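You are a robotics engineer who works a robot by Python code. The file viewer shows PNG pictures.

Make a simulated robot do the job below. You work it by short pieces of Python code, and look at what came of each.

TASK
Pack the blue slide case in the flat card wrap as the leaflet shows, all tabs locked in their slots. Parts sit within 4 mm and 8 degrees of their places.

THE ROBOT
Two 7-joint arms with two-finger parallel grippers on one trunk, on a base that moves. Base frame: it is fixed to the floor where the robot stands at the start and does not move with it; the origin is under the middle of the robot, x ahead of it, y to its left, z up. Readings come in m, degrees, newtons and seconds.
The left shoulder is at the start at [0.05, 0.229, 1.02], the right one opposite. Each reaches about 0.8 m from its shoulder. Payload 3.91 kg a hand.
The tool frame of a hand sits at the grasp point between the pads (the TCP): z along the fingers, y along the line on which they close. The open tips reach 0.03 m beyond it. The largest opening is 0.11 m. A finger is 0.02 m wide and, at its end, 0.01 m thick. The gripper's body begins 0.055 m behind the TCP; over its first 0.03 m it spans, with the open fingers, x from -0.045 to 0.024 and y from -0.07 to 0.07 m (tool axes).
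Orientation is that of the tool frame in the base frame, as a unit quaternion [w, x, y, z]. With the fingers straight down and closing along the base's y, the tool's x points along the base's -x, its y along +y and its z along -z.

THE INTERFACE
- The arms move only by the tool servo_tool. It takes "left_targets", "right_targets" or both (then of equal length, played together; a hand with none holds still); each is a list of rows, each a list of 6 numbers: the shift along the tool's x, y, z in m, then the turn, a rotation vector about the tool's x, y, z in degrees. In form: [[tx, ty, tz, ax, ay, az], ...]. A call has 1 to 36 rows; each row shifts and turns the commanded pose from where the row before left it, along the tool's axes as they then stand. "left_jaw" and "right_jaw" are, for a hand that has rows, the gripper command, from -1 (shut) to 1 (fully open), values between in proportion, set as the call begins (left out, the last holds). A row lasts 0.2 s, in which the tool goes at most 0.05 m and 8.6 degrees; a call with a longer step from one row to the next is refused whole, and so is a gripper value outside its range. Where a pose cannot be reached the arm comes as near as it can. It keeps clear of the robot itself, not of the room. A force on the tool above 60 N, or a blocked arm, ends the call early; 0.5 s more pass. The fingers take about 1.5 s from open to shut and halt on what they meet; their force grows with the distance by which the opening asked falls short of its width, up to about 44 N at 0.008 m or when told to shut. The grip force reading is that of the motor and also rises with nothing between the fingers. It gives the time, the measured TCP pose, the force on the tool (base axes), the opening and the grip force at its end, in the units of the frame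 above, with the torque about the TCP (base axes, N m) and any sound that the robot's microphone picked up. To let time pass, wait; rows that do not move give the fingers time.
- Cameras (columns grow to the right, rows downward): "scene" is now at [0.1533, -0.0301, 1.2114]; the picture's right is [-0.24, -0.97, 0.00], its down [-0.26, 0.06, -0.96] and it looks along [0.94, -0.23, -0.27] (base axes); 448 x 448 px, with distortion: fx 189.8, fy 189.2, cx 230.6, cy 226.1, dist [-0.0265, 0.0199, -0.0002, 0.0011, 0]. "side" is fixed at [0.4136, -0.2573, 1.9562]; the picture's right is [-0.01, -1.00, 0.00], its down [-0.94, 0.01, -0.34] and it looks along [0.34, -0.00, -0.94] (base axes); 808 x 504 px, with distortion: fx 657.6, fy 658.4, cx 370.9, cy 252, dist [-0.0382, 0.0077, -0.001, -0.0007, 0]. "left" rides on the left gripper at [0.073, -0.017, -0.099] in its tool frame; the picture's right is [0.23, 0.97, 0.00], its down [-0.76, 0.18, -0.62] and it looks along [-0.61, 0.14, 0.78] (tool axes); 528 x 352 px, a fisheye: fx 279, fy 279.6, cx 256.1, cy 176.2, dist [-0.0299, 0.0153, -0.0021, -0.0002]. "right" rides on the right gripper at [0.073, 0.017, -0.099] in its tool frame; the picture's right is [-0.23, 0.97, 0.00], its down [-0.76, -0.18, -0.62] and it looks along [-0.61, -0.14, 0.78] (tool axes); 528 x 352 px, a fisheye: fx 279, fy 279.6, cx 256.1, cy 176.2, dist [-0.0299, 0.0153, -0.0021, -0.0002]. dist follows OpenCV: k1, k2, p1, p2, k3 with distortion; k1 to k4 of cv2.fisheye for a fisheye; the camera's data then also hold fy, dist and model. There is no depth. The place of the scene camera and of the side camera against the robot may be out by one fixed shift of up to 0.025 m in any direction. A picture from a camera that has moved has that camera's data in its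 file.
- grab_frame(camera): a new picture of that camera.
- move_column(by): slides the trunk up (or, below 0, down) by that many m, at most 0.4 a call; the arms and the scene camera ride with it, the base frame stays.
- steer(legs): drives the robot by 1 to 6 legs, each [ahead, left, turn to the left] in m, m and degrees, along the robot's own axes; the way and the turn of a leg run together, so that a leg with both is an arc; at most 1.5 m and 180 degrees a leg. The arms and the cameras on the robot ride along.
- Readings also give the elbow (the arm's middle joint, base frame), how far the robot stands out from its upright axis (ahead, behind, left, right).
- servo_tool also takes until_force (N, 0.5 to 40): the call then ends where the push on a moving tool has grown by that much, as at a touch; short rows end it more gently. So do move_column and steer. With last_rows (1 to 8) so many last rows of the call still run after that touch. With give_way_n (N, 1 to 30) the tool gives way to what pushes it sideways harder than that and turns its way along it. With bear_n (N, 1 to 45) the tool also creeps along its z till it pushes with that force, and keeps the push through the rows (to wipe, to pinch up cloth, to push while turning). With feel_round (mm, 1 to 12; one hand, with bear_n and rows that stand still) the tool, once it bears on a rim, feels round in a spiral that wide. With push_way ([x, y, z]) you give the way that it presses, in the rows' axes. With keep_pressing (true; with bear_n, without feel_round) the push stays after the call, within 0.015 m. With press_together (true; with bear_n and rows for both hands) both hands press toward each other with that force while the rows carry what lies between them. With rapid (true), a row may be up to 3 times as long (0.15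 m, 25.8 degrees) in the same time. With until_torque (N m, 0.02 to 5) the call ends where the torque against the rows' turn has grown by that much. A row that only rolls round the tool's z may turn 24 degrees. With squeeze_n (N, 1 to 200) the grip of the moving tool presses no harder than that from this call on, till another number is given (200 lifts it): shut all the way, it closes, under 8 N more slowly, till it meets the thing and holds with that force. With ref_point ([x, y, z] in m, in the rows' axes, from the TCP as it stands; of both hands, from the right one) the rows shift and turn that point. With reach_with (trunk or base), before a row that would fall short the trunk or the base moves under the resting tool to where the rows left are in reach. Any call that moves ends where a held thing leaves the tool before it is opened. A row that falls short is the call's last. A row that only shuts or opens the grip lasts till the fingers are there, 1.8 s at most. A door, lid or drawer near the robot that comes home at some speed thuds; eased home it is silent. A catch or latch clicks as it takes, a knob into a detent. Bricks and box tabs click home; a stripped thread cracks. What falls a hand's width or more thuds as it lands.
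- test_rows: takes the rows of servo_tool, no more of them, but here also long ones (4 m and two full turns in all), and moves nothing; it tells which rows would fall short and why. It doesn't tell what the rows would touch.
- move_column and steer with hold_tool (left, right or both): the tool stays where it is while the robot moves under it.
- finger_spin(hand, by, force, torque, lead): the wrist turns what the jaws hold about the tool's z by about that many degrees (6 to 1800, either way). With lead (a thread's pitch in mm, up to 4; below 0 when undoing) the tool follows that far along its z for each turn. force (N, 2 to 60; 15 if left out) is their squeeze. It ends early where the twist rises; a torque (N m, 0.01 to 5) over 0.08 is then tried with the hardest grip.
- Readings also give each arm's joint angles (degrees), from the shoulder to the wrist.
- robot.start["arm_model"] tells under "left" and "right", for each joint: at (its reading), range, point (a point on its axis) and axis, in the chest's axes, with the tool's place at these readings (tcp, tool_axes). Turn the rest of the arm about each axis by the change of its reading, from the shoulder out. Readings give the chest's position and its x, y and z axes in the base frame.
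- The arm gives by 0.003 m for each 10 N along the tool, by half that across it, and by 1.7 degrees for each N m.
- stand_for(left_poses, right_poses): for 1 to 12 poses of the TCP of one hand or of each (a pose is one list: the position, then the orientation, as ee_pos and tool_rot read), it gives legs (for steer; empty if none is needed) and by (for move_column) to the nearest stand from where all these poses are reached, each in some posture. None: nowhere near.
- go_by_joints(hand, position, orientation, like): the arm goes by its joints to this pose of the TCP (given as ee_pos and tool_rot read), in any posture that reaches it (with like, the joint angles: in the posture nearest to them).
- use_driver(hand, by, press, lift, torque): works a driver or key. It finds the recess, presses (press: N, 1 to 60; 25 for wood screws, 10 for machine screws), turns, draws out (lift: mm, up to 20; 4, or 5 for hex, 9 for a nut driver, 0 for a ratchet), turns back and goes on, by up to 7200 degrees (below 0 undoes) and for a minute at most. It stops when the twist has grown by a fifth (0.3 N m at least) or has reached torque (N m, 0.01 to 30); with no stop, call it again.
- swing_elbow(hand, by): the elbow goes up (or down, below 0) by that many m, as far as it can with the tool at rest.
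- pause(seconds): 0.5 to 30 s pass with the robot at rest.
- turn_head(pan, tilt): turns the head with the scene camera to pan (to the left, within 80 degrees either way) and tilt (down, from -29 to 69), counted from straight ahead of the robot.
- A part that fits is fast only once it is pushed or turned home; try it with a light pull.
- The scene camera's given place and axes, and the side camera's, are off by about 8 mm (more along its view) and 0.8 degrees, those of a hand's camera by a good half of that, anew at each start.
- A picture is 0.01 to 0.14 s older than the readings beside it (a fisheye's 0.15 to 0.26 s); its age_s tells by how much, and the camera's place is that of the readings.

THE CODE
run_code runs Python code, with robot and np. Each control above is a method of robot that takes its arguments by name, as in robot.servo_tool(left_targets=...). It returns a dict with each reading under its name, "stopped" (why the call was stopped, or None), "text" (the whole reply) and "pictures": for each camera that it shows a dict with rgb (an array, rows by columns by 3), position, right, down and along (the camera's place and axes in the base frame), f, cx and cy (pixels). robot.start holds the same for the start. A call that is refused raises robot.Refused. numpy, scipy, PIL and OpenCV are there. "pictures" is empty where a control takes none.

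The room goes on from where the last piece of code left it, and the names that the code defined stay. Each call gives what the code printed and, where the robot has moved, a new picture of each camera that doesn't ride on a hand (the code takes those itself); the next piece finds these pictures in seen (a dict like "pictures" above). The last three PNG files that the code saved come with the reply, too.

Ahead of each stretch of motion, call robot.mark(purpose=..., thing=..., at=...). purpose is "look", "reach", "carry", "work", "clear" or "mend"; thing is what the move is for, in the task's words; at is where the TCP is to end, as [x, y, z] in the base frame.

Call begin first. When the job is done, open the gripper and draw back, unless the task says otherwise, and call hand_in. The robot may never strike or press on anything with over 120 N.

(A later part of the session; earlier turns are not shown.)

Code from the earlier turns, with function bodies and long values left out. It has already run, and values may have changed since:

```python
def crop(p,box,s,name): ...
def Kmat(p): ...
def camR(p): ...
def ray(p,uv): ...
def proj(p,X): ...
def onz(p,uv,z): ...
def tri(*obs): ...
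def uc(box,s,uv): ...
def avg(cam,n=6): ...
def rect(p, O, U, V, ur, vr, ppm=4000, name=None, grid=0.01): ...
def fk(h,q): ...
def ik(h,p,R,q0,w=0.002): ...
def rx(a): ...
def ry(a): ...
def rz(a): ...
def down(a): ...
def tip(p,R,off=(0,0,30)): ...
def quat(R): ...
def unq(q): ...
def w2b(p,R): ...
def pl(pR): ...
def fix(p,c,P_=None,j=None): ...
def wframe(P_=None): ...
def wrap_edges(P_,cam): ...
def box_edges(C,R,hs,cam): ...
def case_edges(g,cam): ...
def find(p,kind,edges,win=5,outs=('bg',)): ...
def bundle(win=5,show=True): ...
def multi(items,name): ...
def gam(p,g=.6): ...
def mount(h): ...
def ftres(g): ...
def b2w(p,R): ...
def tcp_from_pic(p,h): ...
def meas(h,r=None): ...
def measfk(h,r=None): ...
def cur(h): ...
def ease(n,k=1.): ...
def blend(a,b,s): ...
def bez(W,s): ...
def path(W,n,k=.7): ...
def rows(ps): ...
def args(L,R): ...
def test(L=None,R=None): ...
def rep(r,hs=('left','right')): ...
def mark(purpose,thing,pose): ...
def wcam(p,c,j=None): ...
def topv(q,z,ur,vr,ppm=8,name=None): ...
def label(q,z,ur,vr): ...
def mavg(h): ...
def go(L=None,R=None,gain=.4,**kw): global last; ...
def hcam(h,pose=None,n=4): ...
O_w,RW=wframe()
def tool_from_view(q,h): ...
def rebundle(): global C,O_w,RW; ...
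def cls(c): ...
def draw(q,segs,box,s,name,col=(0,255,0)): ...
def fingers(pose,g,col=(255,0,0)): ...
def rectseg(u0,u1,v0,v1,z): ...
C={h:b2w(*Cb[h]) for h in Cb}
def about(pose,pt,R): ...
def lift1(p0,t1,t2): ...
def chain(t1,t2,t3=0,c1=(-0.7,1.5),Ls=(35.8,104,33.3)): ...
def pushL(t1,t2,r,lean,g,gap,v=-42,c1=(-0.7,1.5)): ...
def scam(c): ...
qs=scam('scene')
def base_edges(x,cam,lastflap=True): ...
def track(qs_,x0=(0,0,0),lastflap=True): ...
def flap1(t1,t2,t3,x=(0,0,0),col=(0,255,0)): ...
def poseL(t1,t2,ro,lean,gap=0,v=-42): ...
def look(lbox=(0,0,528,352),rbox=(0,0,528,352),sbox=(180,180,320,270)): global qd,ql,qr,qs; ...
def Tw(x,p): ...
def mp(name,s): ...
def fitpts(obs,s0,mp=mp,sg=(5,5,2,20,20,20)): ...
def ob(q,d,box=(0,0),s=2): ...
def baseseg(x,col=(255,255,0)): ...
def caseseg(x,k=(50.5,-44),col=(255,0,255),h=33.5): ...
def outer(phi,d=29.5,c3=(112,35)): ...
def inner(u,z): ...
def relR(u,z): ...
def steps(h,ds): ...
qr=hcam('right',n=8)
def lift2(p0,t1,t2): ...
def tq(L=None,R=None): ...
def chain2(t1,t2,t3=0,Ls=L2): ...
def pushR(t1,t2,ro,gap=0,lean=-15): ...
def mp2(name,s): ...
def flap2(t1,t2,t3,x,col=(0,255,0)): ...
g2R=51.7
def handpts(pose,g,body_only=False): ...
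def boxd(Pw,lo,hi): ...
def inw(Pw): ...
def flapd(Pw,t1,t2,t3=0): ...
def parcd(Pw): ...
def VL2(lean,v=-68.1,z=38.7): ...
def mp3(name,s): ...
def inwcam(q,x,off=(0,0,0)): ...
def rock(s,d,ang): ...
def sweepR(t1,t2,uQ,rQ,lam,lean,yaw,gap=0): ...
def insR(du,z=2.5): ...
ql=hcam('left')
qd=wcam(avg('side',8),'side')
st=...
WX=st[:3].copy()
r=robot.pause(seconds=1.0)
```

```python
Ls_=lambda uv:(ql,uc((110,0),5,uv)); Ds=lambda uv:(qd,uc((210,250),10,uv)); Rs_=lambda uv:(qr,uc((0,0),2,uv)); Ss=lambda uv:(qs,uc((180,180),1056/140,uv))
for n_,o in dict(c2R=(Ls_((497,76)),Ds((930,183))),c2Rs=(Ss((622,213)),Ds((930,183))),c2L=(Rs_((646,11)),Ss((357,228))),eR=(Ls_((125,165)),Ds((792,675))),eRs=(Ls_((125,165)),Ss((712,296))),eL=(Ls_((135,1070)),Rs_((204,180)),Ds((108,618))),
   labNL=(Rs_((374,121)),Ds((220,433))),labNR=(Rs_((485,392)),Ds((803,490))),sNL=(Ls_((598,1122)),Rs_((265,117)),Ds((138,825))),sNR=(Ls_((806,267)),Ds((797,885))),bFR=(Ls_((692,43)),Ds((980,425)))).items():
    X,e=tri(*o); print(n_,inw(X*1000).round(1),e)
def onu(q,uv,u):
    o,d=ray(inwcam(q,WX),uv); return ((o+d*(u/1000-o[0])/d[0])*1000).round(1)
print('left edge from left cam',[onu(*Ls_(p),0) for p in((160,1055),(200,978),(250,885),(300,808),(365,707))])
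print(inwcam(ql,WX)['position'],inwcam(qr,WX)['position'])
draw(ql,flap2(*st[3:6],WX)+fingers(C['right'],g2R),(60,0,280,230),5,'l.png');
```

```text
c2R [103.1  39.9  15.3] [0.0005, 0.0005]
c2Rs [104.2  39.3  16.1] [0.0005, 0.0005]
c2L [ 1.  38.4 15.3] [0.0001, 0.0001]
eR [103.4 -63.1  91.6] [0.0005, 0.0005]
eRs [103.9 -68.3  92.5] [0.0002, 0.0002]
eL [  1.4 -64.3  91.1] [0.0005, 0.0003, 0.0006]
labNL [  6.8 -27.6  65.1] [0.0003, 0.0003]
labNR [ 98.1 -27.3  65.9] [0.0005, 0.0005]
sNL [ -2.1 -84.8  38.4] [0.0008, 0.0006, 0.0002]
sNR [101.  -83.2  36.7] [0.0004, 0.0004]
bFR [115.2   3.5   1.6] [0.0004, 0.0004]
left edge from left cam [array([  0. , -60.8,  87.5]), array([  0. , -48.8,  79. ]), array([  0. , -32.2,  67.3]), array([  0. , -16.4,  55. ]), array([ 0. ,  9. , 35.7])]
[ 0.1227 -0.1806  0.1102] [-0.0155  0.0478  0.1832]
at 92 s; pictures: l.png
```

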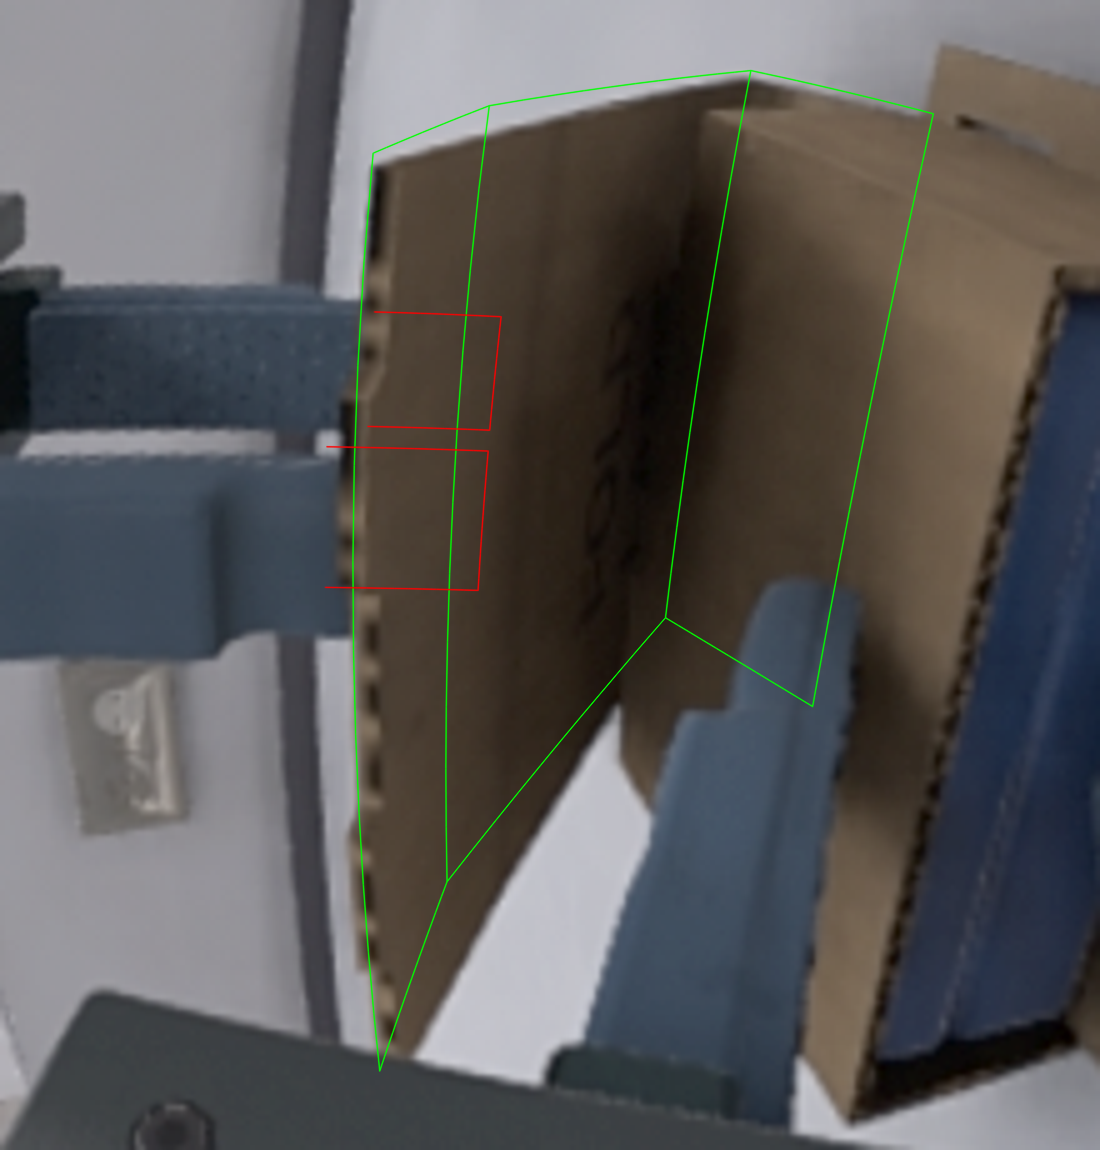

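```python
WX=np.array([5.6,-6.6,3.4]); RZ=rz(WX[2])
RC=RZ@rx(-15)@ry(40)@down(180); KC=np.array([-10,-10,30.])   # low leading corner of the shut fingers
def cornerR(v,z,u=81): return tip(Tw(WX,(u,v,z)),RC,KC)
c=C['right']; endp=cornerR(50,7.3)
W_=[c,(c[0]+[0,25,45],blend(c,endp,.15)[1]),(cornerR(85,125)[0],RC),(cornerR(62,45)[0],RC),endp]
Rp_=path(W_,18,.5)
for i,p in enumerate(Rp_):
    g=max(0,g2R-14*i); H_=handpts(p,g)
    print(i,inw(p[0]+p[1]@[0,-g/2-10,30]).round(),'d',[round(float(flapd(H_,*a))) for a in((6,107),(12,90),(10,78))],'body',[round(float(flapd(handpts(p,g,True),*a))) for a in((6,107),(12,90),(10,78))],'z',H_[:,2].min().round(1))
test(R=Rp_)
```

```text
0 [ 53. -39.  73.] d [0, -1, -1] body [26, 9, 2] z 54.1
1 [ 53. -29.  76.] d [-1, -1, -1] body [31, 14, 6] z 61.3
2 [ 54. -17.  81.] d [-1, -1, -1] body [37, 21, 12] z 69.0
3 [55. -4. 85.] d [-1, -1, -1] body [44, 28, 18] z 76.9
4 [56.  9. 90.] d [1, -1, -1] body [50, 33, 25] z 83.8
5 [58. 18. 95.] d [11, -1, -1] body [56, 38, 30] z 88.3
6 [60. 28. 99.] d [21, 4, -1] body [59, 42, 33] z 90.9
7 [ 62.  37. 100.] d [30, 13, -1] body [59, 43, 34] z 91.3
8 [64. 46. 98.] d [37, 21, 0] body [57, 42, 34] z 89.0
9 [66. 53. 94.] d [42, 27, 7] body [54, 40, 33] z 83.8
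10 [69. 58. 87.] d [43, 30, 13] body [51, 38, 33] z 76.1
11 [70. 61. 77.] d [42, 31, 16] body [48, 36, 29] z 66.3
12 [72. 62. 66.] d [38, 26, 17] body [46, 26, 18] z 55.2
13 [72. 62. 55.] d [33, 15, 6] body [40, 15, 6] z 43.6
14 [73. 60. 44.] d [27, 8, 5] body [32, 8, 5] z 32.4
15 [73. 58. 34.] d [21, 6, 5] body [26, 6, 5] z 22.3
16 [73. 55. 25.] d [16, 6, 6] body [21, 6, 6] z 13.8
17 [73. 53. 19.] d [11, 6, 7] body [17, 6, 7] z 7.1
18 [73. 52. 14.] d [8, 6, 6] body [14, 6, 6] z 2.1
right_targets 18 max step 0.0119 4.5
every row is in reach
at 92 s; pictures: scene, side
```

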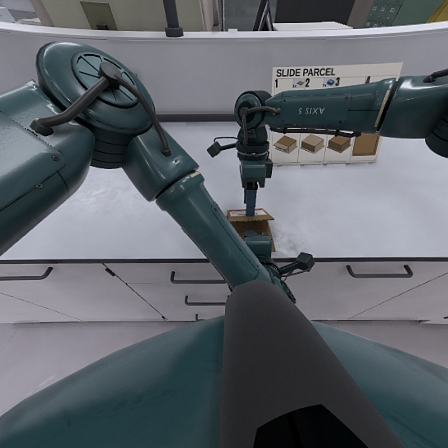

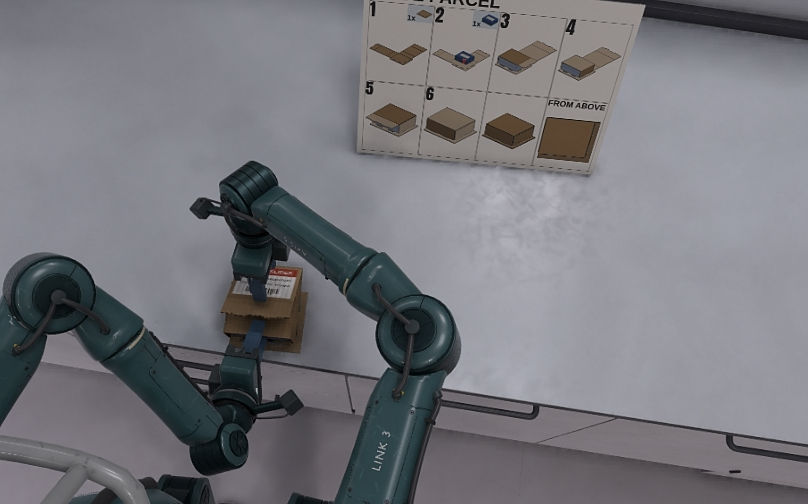

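```python
W_=[c,(c[0]+[0,15,75],blend(c,endp,.15)[1]),(cornerR(88,135)[0],RC),(cornerR(62,45)[0],RC),endp]
Rp_=path(W_,17,.45)
mark("reach","wall of the FOLD LAST flap",endp)
go(R=Rp_,right_jaw=-1,gain=.8)
look(); draw(qd,[],(200,220,340,360),8,'sc.png');
```

```text
t 96.3 stopped None
  left tcp [  61.9 -102.6   40.9] err None F [-1.68  0.31  9.  ] T [0.32 0.06 0.06] gap 0.0291 grip 4.2 q [95.4, -14.8, -131.0, 112.7, -143.6, 95.0, 55.5]
  right tcp [93.4 64.5 33. ] err [-0.7 -1.6 -0.1  0.1  0.3 -0. ] F [ 0.2  -0.57 -0.5 ] T [ 0.01 -0.02 -0.02] gap 0.0 grip 30.3 q [73.2, 23.7, -87.7, 54.4, -56.2, 72.9, -67.6]
at 96 s; pictures: scene, side, l.png, r.png, sc.png
```

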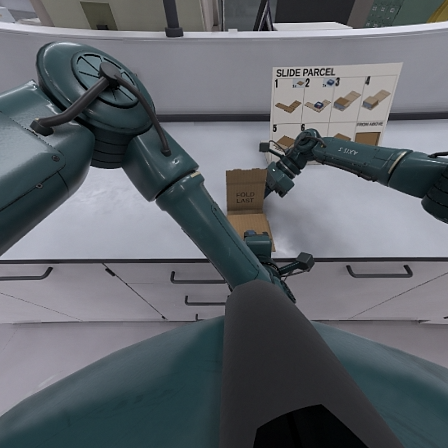

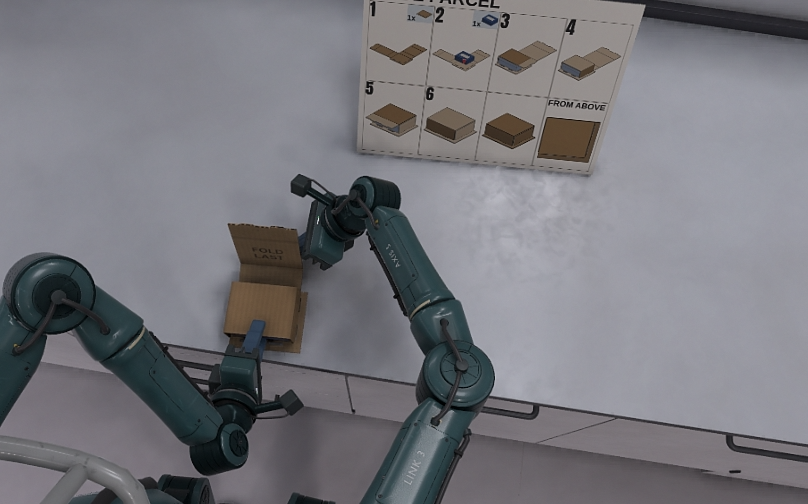

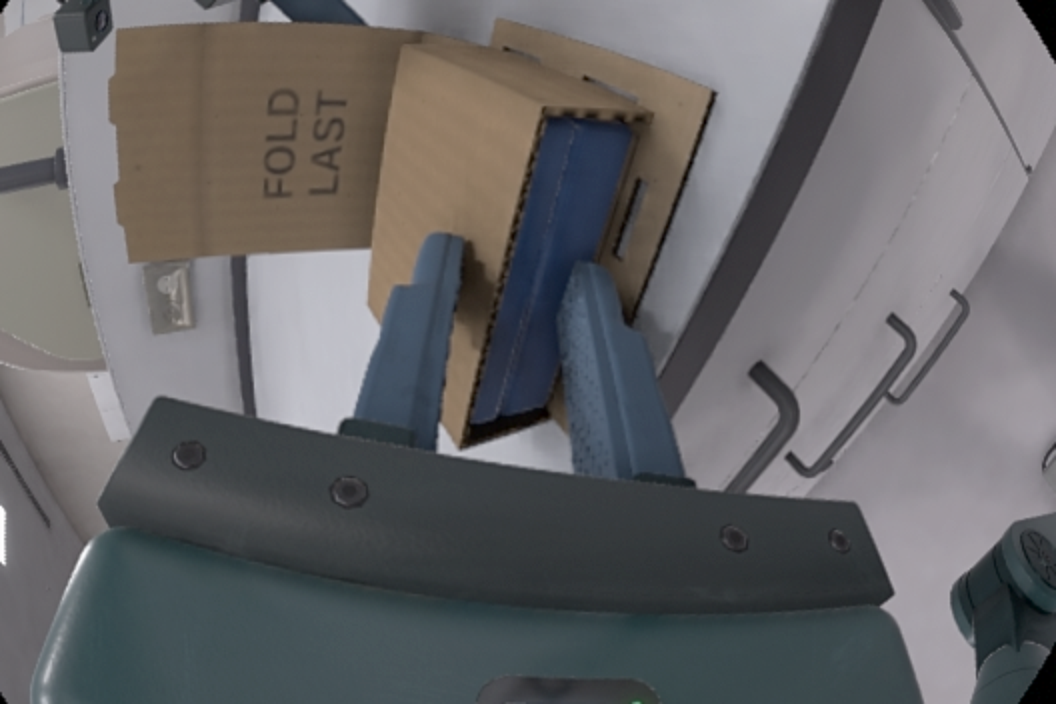

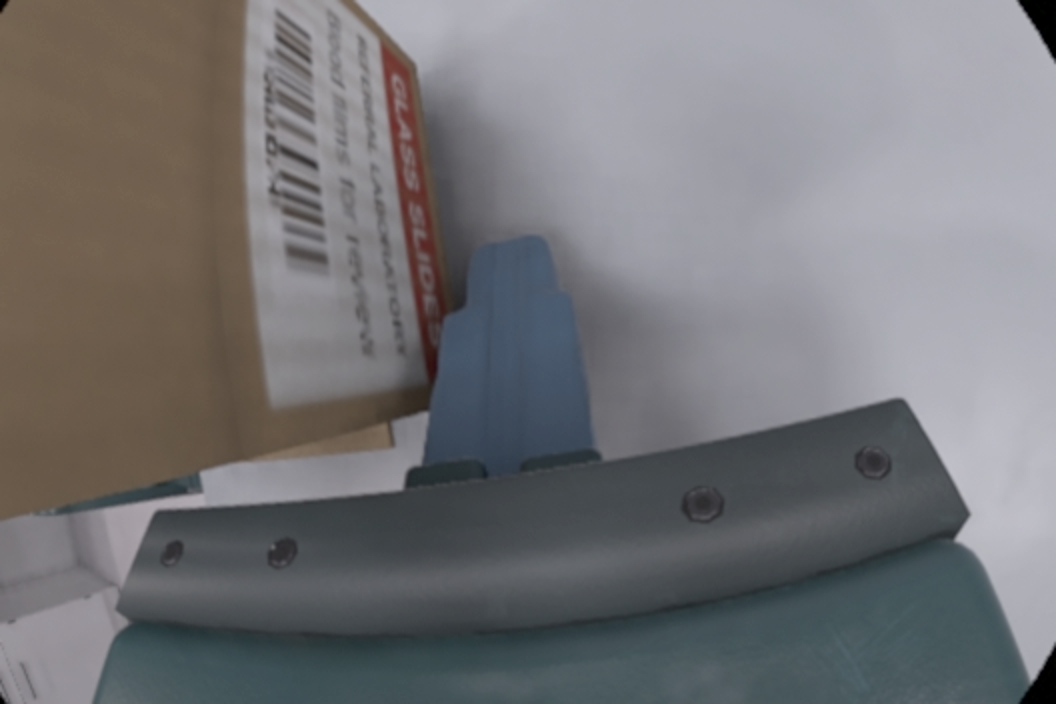

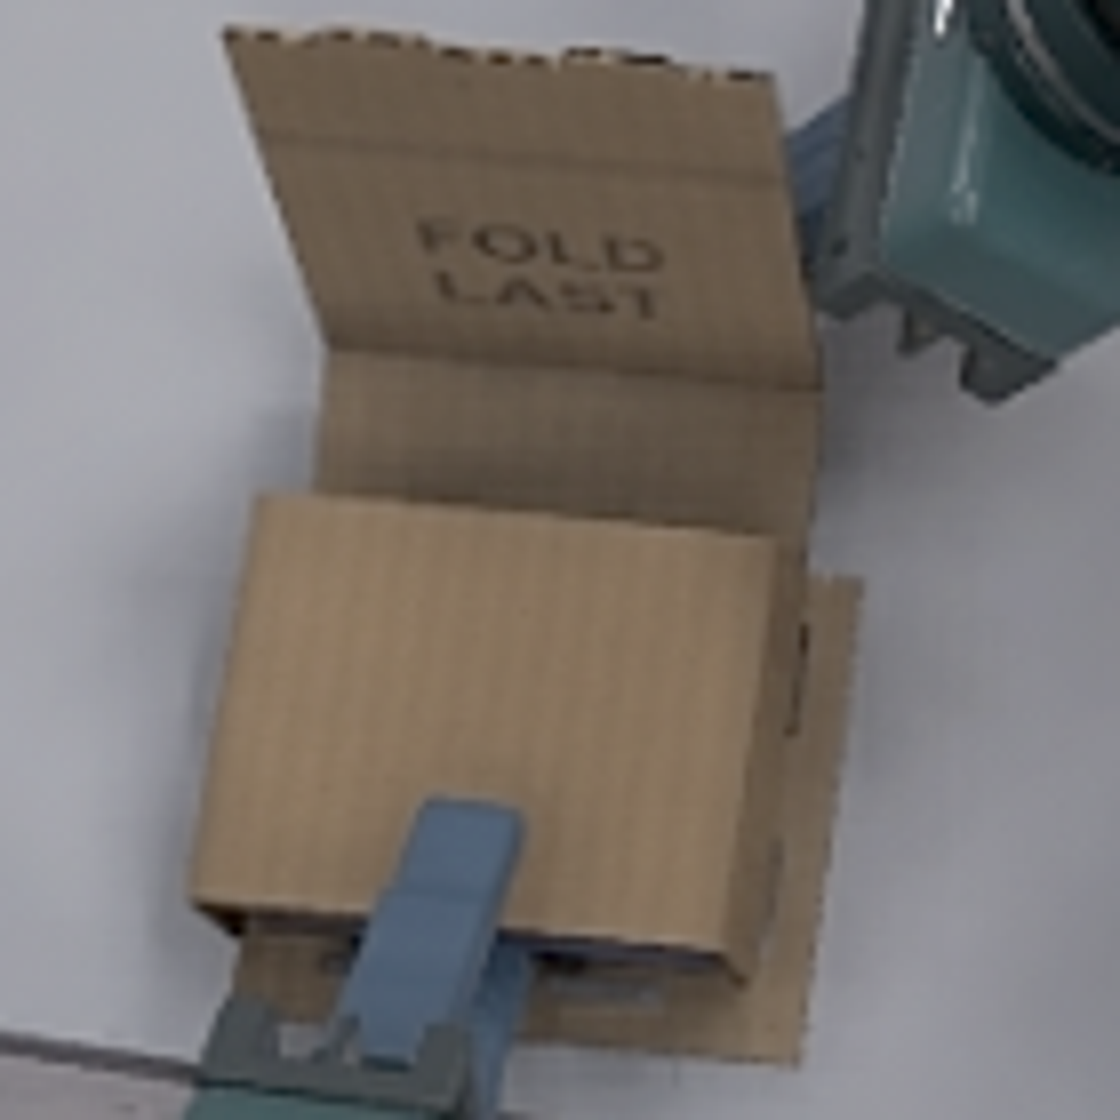

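```python
st=fitpts(ob(ql,dict(bNR=(714,91),bFR=(497,18),eRi=(117,29),eLi=(129,262)))+ob(qr,dict(c2L=(419,65),bFR=(391,448)))
 +ob(qd,dict(c2Ri=(824,386),c2Li=(328,343),eRi=(777,82),eLi=(224,42),bFR=(862,580),bNR=(800,1063)),(200,220),8),np.r_[WX,8,90,0],mp3,(20,20,10,20,20,1))
WX=st[:3].copy(); print(chain2(*st[3:6])); print('corner',inw(C['right'][0]+C['right'][1]@KC))
print('body',flapd(handpts(C['right'],0,True),*st[3:5]))
```

```text
[ 5.6 -6.3  3.4 16.5 65.1 -0.   1.1  0.8  0.5 -1.4 -0.1  0.3  0.1 -0.6 -0.1] res [-0.1  0.  -0.4 -0.7  0.  -0.3  0.4  0.3 -0.2 -0.2  0.1 -0.1  0.1  1.   0.   0.3 -0.1  0.5 -0.1 -1.2  0.4 -0.5 -0.3  0.3]
[array([1.8, 1.5]), array([39.1945, 12.5748]), array([ 52.325 , 101.1064]), array([ 57.7933, 137.9023])]
corner [80.2455 48.5303  7.2494]
body 5.708366941149944
at 96 s; pictures: none, as the robot has not moved
```

```python
RZ=rz(WX[2])
def arcR(t,pre=0): return cornerR(1.8+39*np.cos(np.radians(t))+0.4-pre,1.5+39*np.sin(np.radians(t))-5.3,80.3)
Rp_=[C['right'],arcR(16.5,-5),arcR(16.5,-1),arcR(17,1.5)]+[arcR(t,1.5) for t in(21,26,32,38,44,50,50,50)]
mark("work","wall of the FOLD LAST flap",Rp_[-1])
go(R=Rp_,until_force=10,gain=.3)
look(); draw(qd,[],(200,220,340,360),8,'sc.png');
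```

```text
t 98.6 stopped None
  left tcp [  62.4 -102.9   41.4] err None F [-1.37 -2.52 10.96] T [0.35 0.06 0.06] gap 0.0291 grip 4.2 q [95.4, -14.9, -131.0, 112.8, -143.6, 95.2, 55.6]
  right tcp [96.3 44.3 50.3] err [ 1.5  2.2 -1.6  0.5 -0.5 -0.1] F [ 2.01  4.46 -3.01] T [ 0.15 -0.03  0.02] gap 0.0 grip 30.9 q [74.7, 29.1, -88.2, 65.6, -57.7, 70.3, -61.6]
  >> left_mean force: [-2.24, 1.8, 10.96]
  >> right_mean force: [4.03, -2.77, -3.01]
at 99 s; pictures: scene, side, l.png, r.png, sc.png
```

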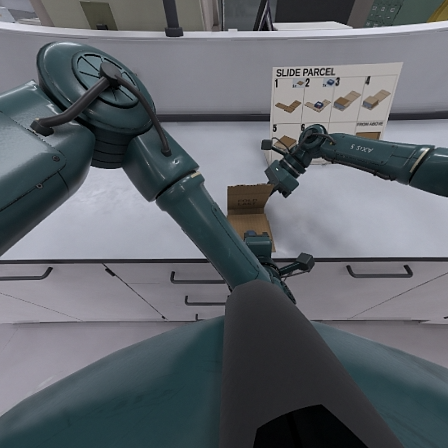

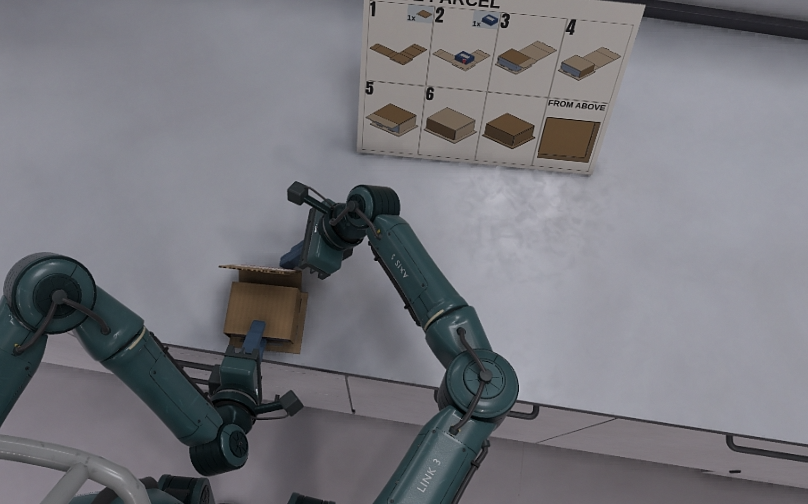

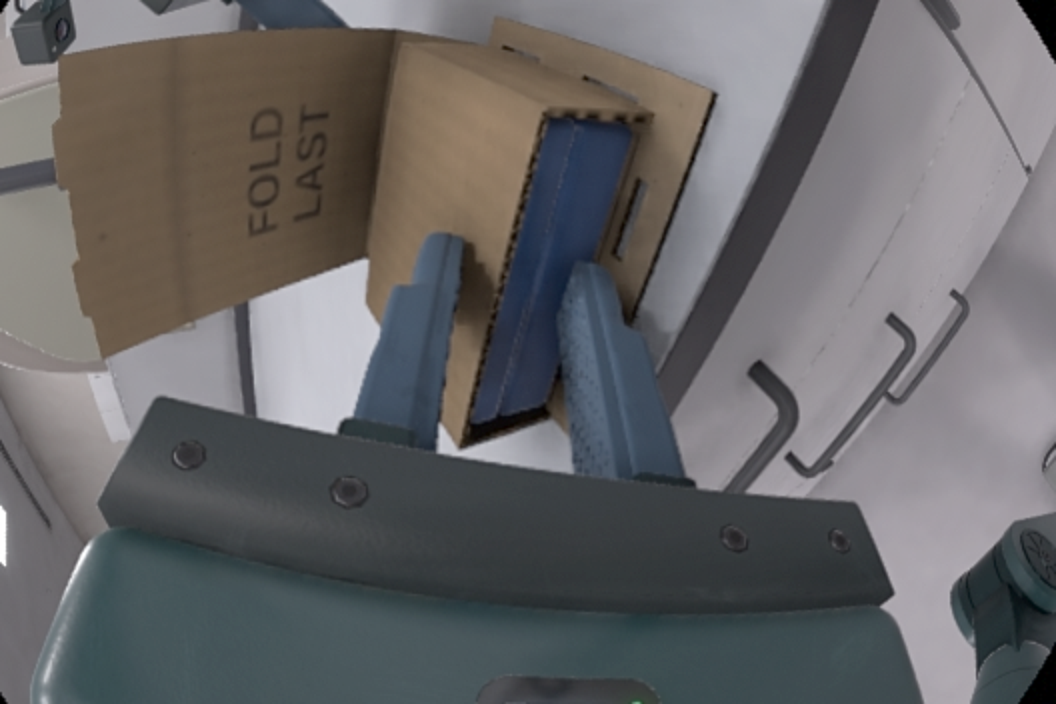

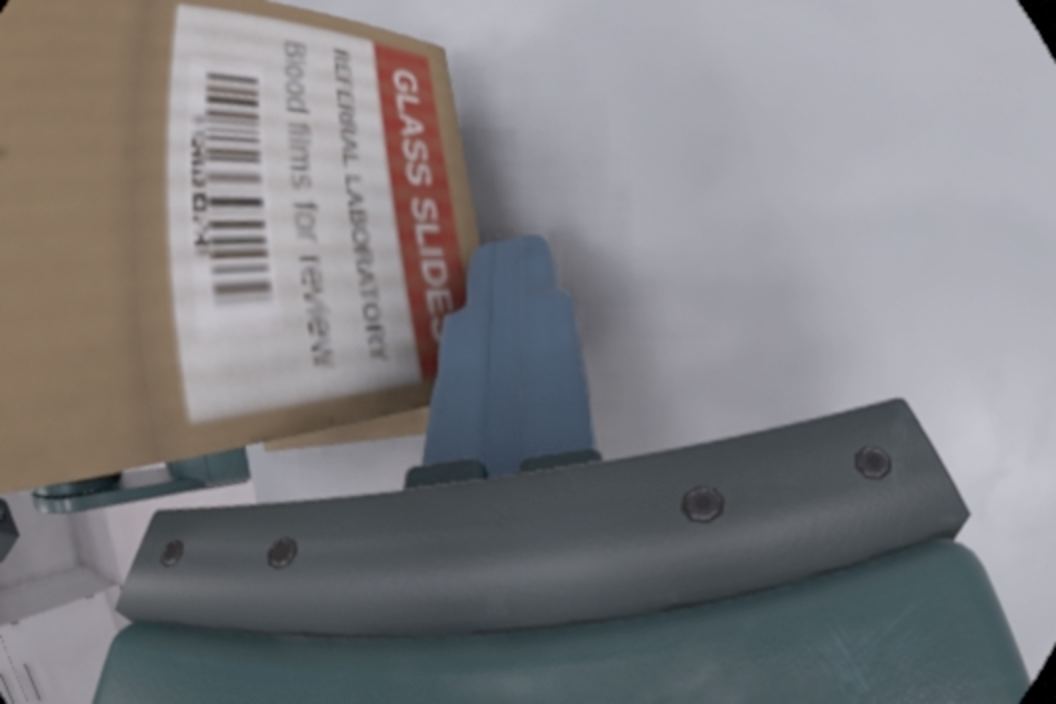

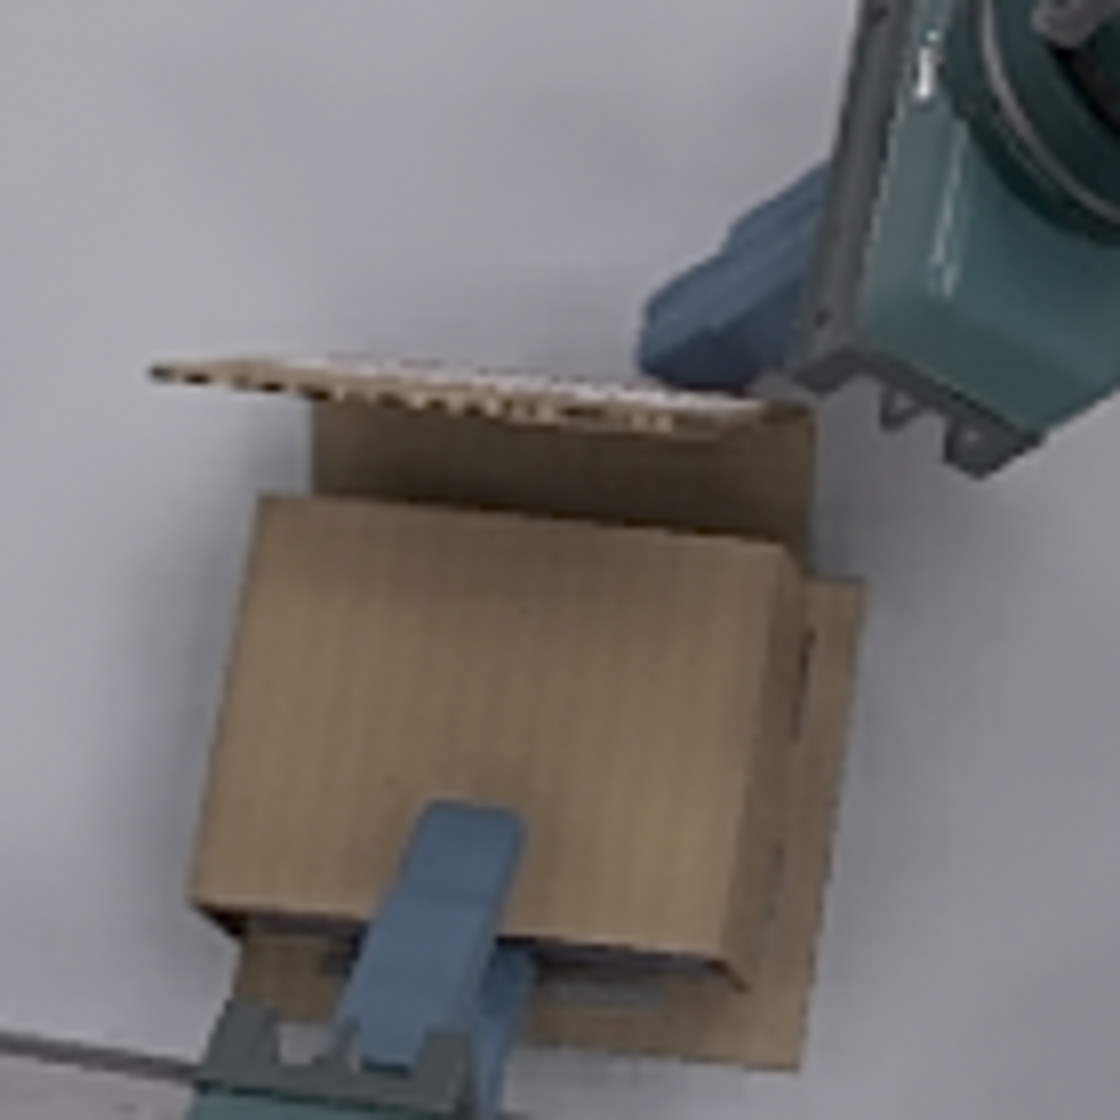

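```python
C['right']=Rp_[-1]
Rp_=[C['right']]+[arcR(t,p) for t,p in((55,1.5),(61,1.6),(68,1.8),(75,2),(82,2.3),(87,2.6),(90,3),(90,3),(90,3))]
mark("work","wall of the FOLD LAST flap",Rp_[-1])
go(R=Rp_,until_force=7,gain=1); cmdR=Rp_[-1]; C['left']=mavg('left')
look(); draw(qd,[],(200,240,340,380),8,'sc.png');
```

```text
t 100.6 stopped None
  left tcp [  62.4 -102.9   41.2] err None F [-1.55 -1.5  10.92] T [0.32 0.08 0.03] gap 0.0293 grip 4.3 q [95.4, -14.9, -131.0, 112.8, -143.6, 95.1, 55.5]
  right tcp [98.  18.3 62.9] err [ 1.7  2.8  1.9  0.5 -0.3 -0.2] F [ 0.86  4.67 -1.9 ] T [ 0.17 -0.03 -0.03] gap 0.0 grip 30.4 q [75.3, 34.1, -88.4, 75.7, -58.8, 67.8, -56.7]
  >> left_mean force: [-1.2, 1.79, 10.92]
  >> right_mean force: [4.44, -1.67, -1.9]
at 101 s; pictures: scene, side, l.png, r.png, sc.png
```

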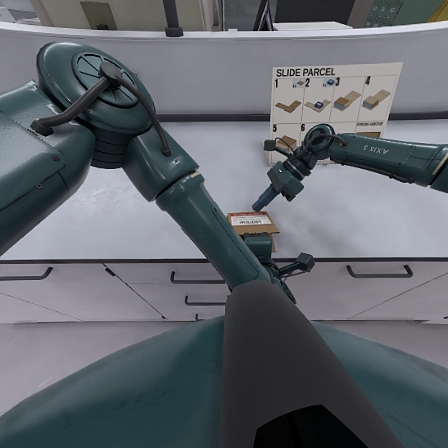

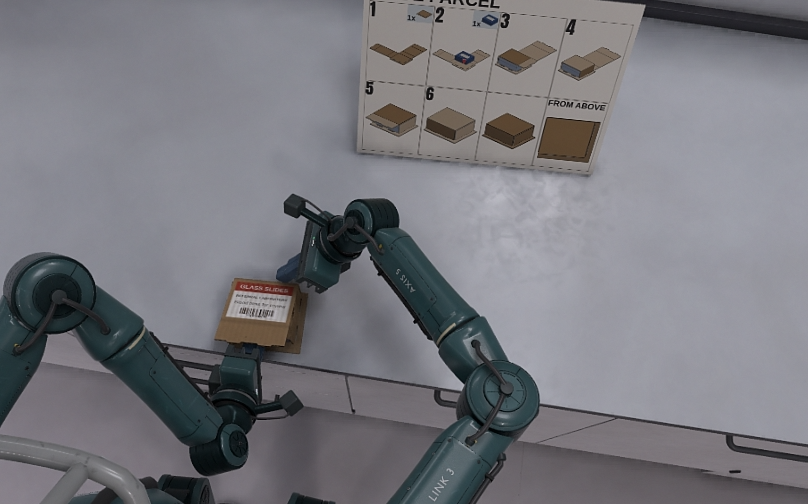

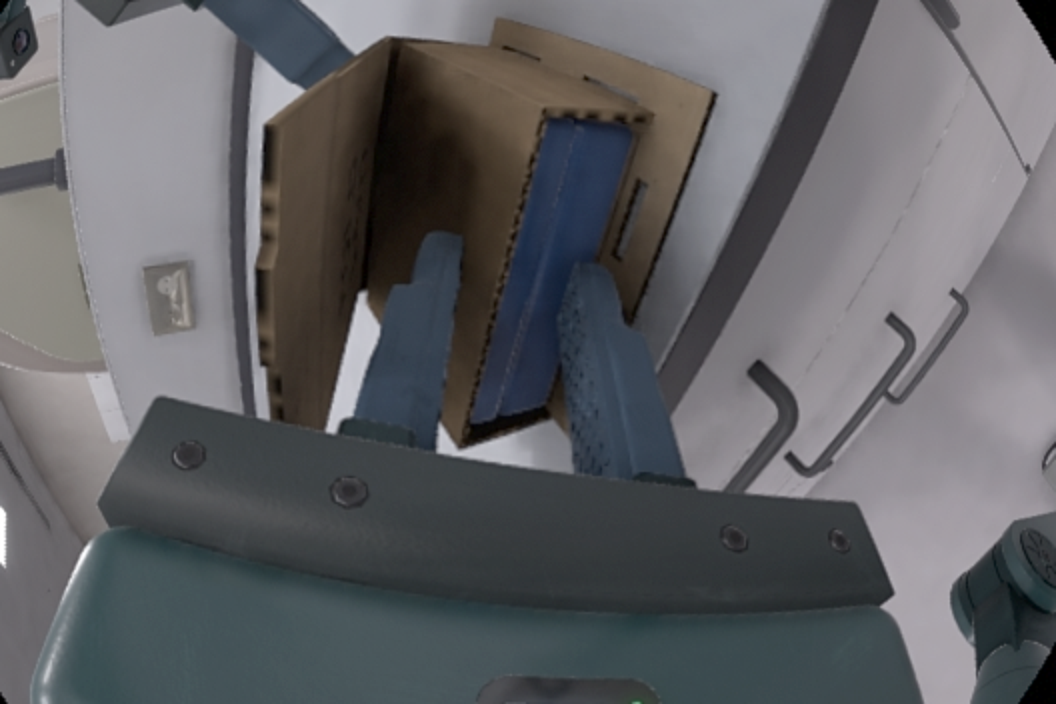

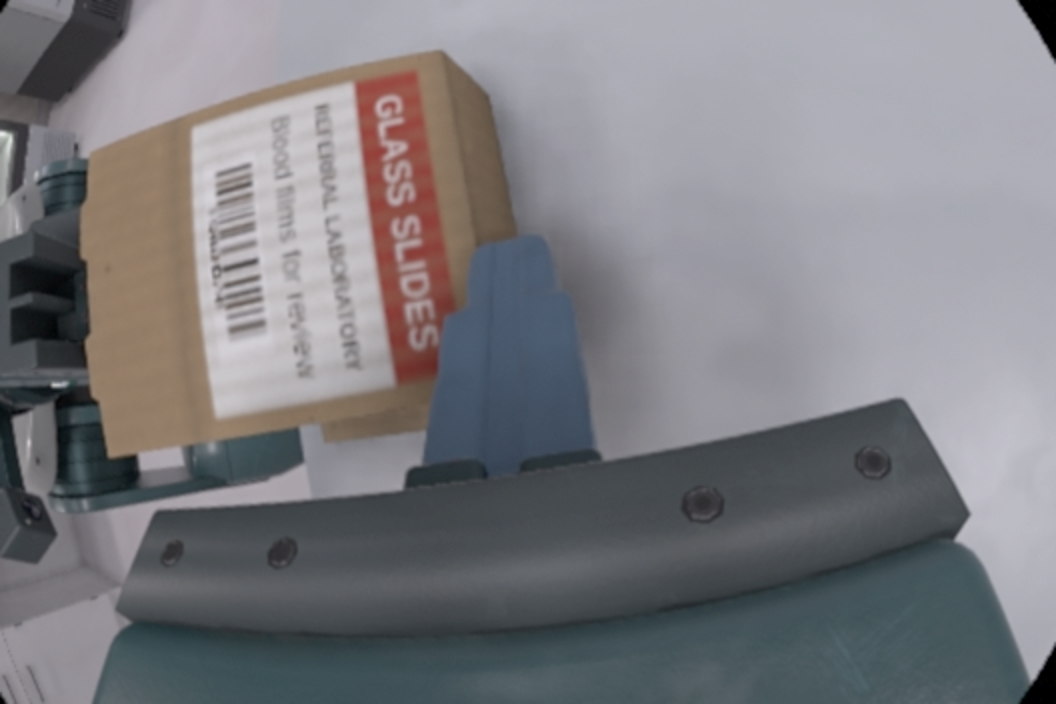

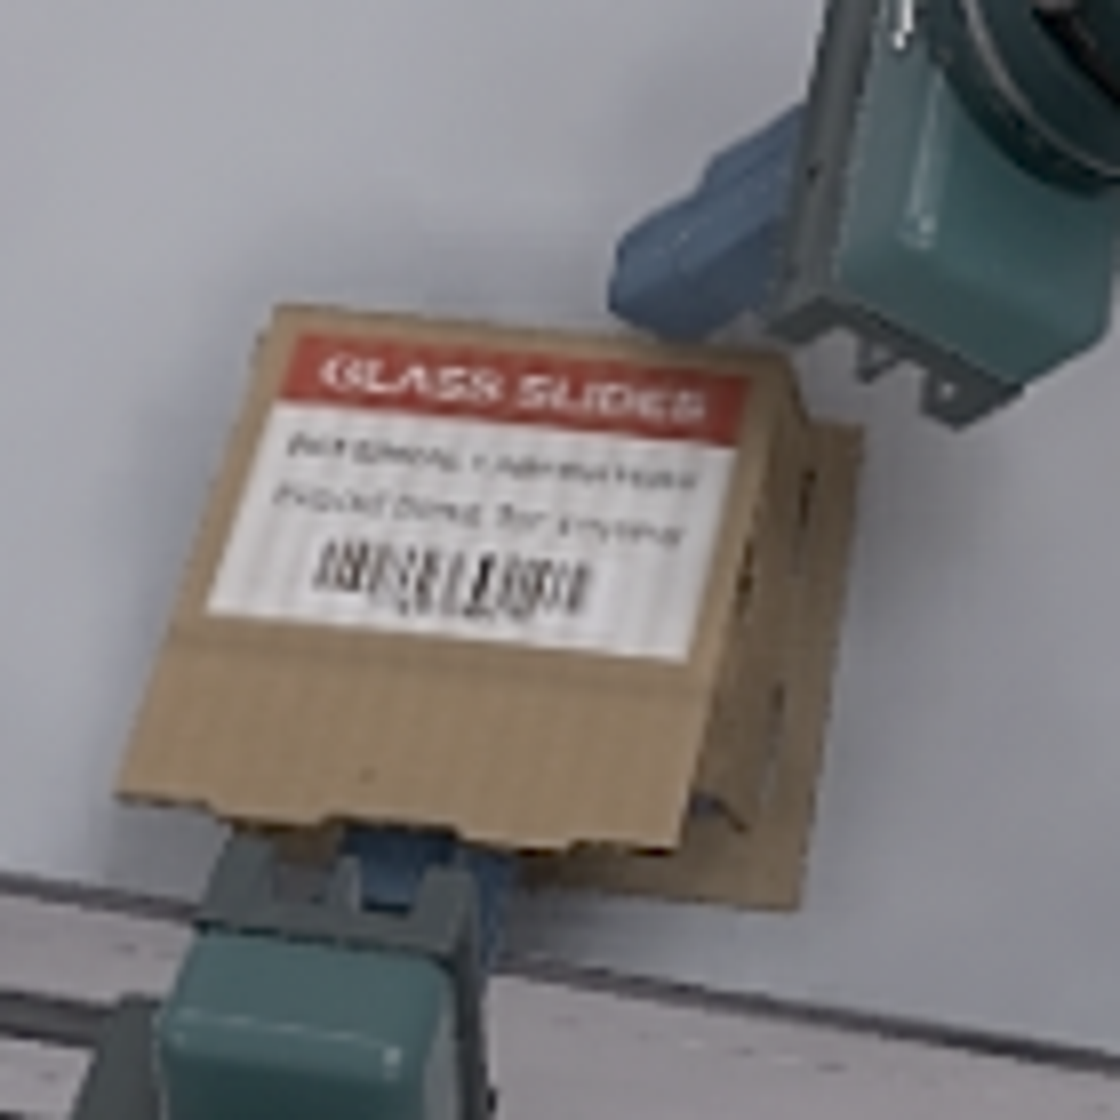

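```python
st=fitpts(ob(ql,dict(bNR=(714,93),bFR=(497,17),eRi=(280,122),c2R=(388,36),sNL=(462,451)))+ob(qr,dict(c2L=(442,50),bNR=(325,441),eL=(88,153),eR=(108,458)))
 +ob(qd,dict(c2R=(790,352),c2L=(276,305),eR=(678,848),eL=(115,793),bFR=(864,425),bNR=(800,908)),(200,240),8),np.r_[WX,88,64,0],mp3,(20,20,10,20,20,1))
WX=st[:3].copy(); print(chain2(*st[3:6])); print('corner',inw(C['right'][0]+C['right'][1]@KC))
Ds=lambda uv:(qd,uc((200,240),8,uv)); Rs_=lambda uv:(qr,uc((0,0),2,uv)); Ls_=lambda uv:(ql,uc((0,0),2,uv))
for n_,o in dict(c2R=(Ls_((388,36)),Ds((790,352))),c2L=(Rs_((442,50)),Ds((276,305))),eR=(Ls_((265,124)),Rs_((108,458)),Ds((678,848)))).items():
    X,e=tri(*o); print(n_,inw(X*1000).round(1),e)
print('wall foot',inw(onz(qr,uc((0,0),2,(490,94)),0.0015)*1000),inw(onz(qr,uc((0,0),2,(518,234)),0.0015)*1000))
topv(inwcam(ql,st),2.8,(-10,125),(-110,-70),9,'top.png'); draw(ql,[],(170,0,270,70),10,'l.png');
```

```text
[ 6.2 -7.9  3.6 86.  66.5  0.   1.1 -0.   0.5 -1.7  0.1 -0.   0.1 -0.1  0.1] res [ 0.4 -1.8 -0.3 -0.  -0.   0.1  0.3  0.5 -0.4  0.  -0.4 -0.1  0.1  1.7  0.3 -0.8  0.1 -0.2  0.1  0.1 -0.1 -0.2 -0.2 -0.  -0.3 -0.2  0.4 -0.1  0.2  0.8]
[array([1.8, 1.5]), array([ 4.517 , 40.4052]), array([-74.865 ,  81.7421]), array([-107.874 ,   98.8957])]
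corner [81.6758  3.4432 36.871 ]
c2R [103.3   5.4  41.3] [0.0003, 0.0003]
c2L [ 0.3  4.9 40.4] [0.0006, 0.0006]
eR [ 104.  -107.7   99.7] [0.0017, 0.0016, 0.0007]
wall foot [0.6904 2.9685 1.5   ] [56.1197  2.7706  1.5   ]
at 101 s; pictures: top.png, l.png
```

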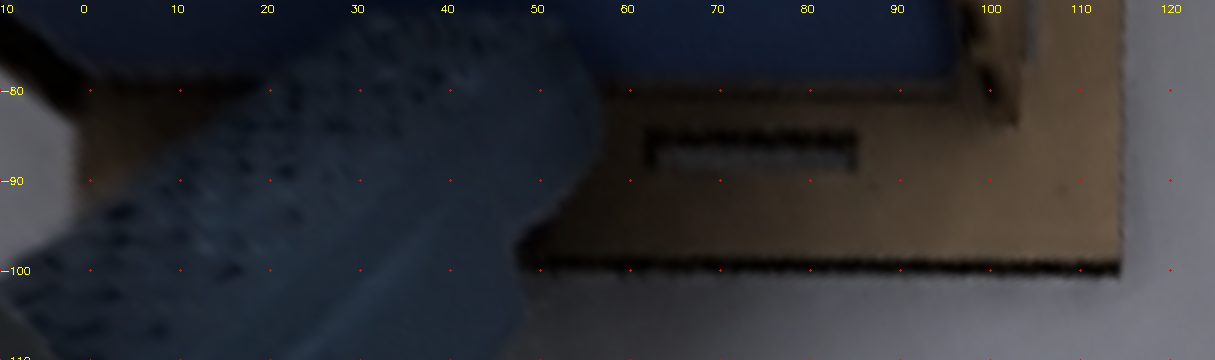

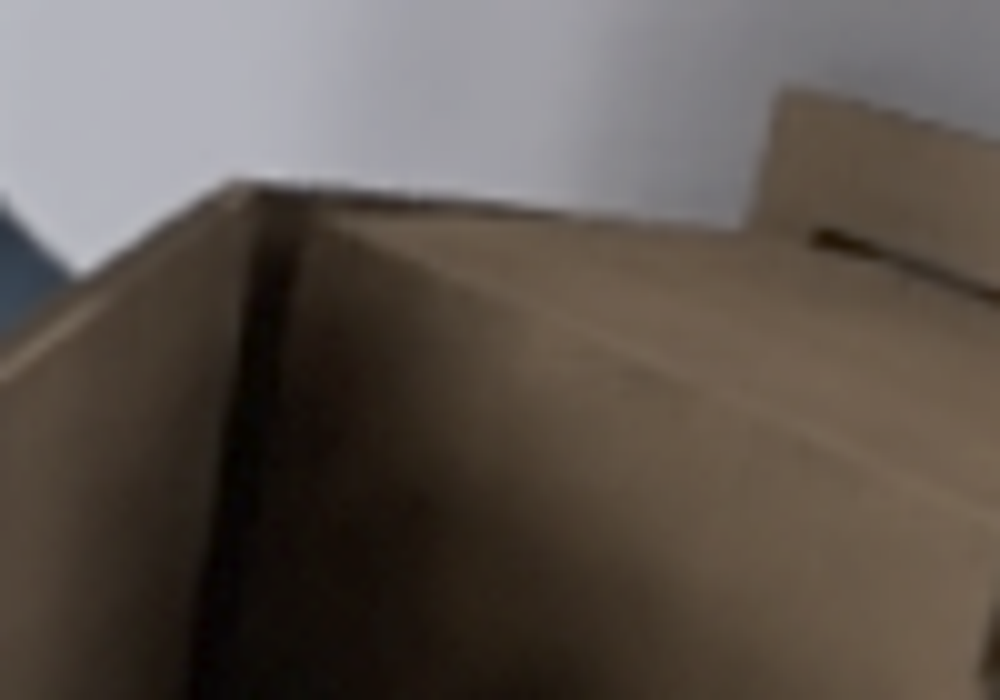

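```python
RZ=rz(WX[2]); C['right']=cmdR
push=[cmdR]+[(cmdR[0]+RZ@[0,-d,0],cmdR[1]) for d in(1.5,3,4,5,6,7)]
overR=tip(Tw(WX,(51.85,-12,74)),RZ@rx(-15)@down(180))
a=push[-1]; away=path([a,(a[0]+[-8,22,22],blend(a,overR,.45)[1]),overR],8,.4)[1:]
print([inw(p[0]+p[1]@KC).round() for p in away])
mark("work","wall of the FOLD LAST flap",push[-1])
test(R=push+away)
go(R=push+away,until_force=3.5,last_rows=8,gain=1); C['left']=mavg('left')
look(); draw(qd,[],(200,240,340,380),8,'sc.png');
```

```text
[array([80., -3., 39.]), array([80., -0., 43.]), array([79.,  1., 48.]), array([77.,  0., 55.]), array([74., -3., 61.]), array([70., -9., 67.]), array([ 65., -16.,  72.]), array([ 62., -22.,  77.])]
right_targets 14 max step 0.0109 6.2
every row is in reach
t 104.1 stopped None
  left tcp [  62.7 -105.    41.5] err None F [-0.37 -0.78  2.1 ] T [0.05 0.02 0.  ] gap 0.0287 grip 1.6 q [95.5, -14.9, -130.9, 113.0, -143.4, 95.2, 55.6]
  right tcp [ 59.2   0.4 102.6] err [ 0.9  9.2 -0.4  0.3 -0.3 -0.2] F [0.22 0.45 0.1 ] T [-0.02  0.03 -0.01] gap 0.0 grip 30.0 q [92.6, 13.2, -101.6, 72.2, -72.3, 89.1, -35.7]
  >> a touch in row 5; it went on from row 7
at 104 s; pictures: scene, side, l.png, r.png, sc.png
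```

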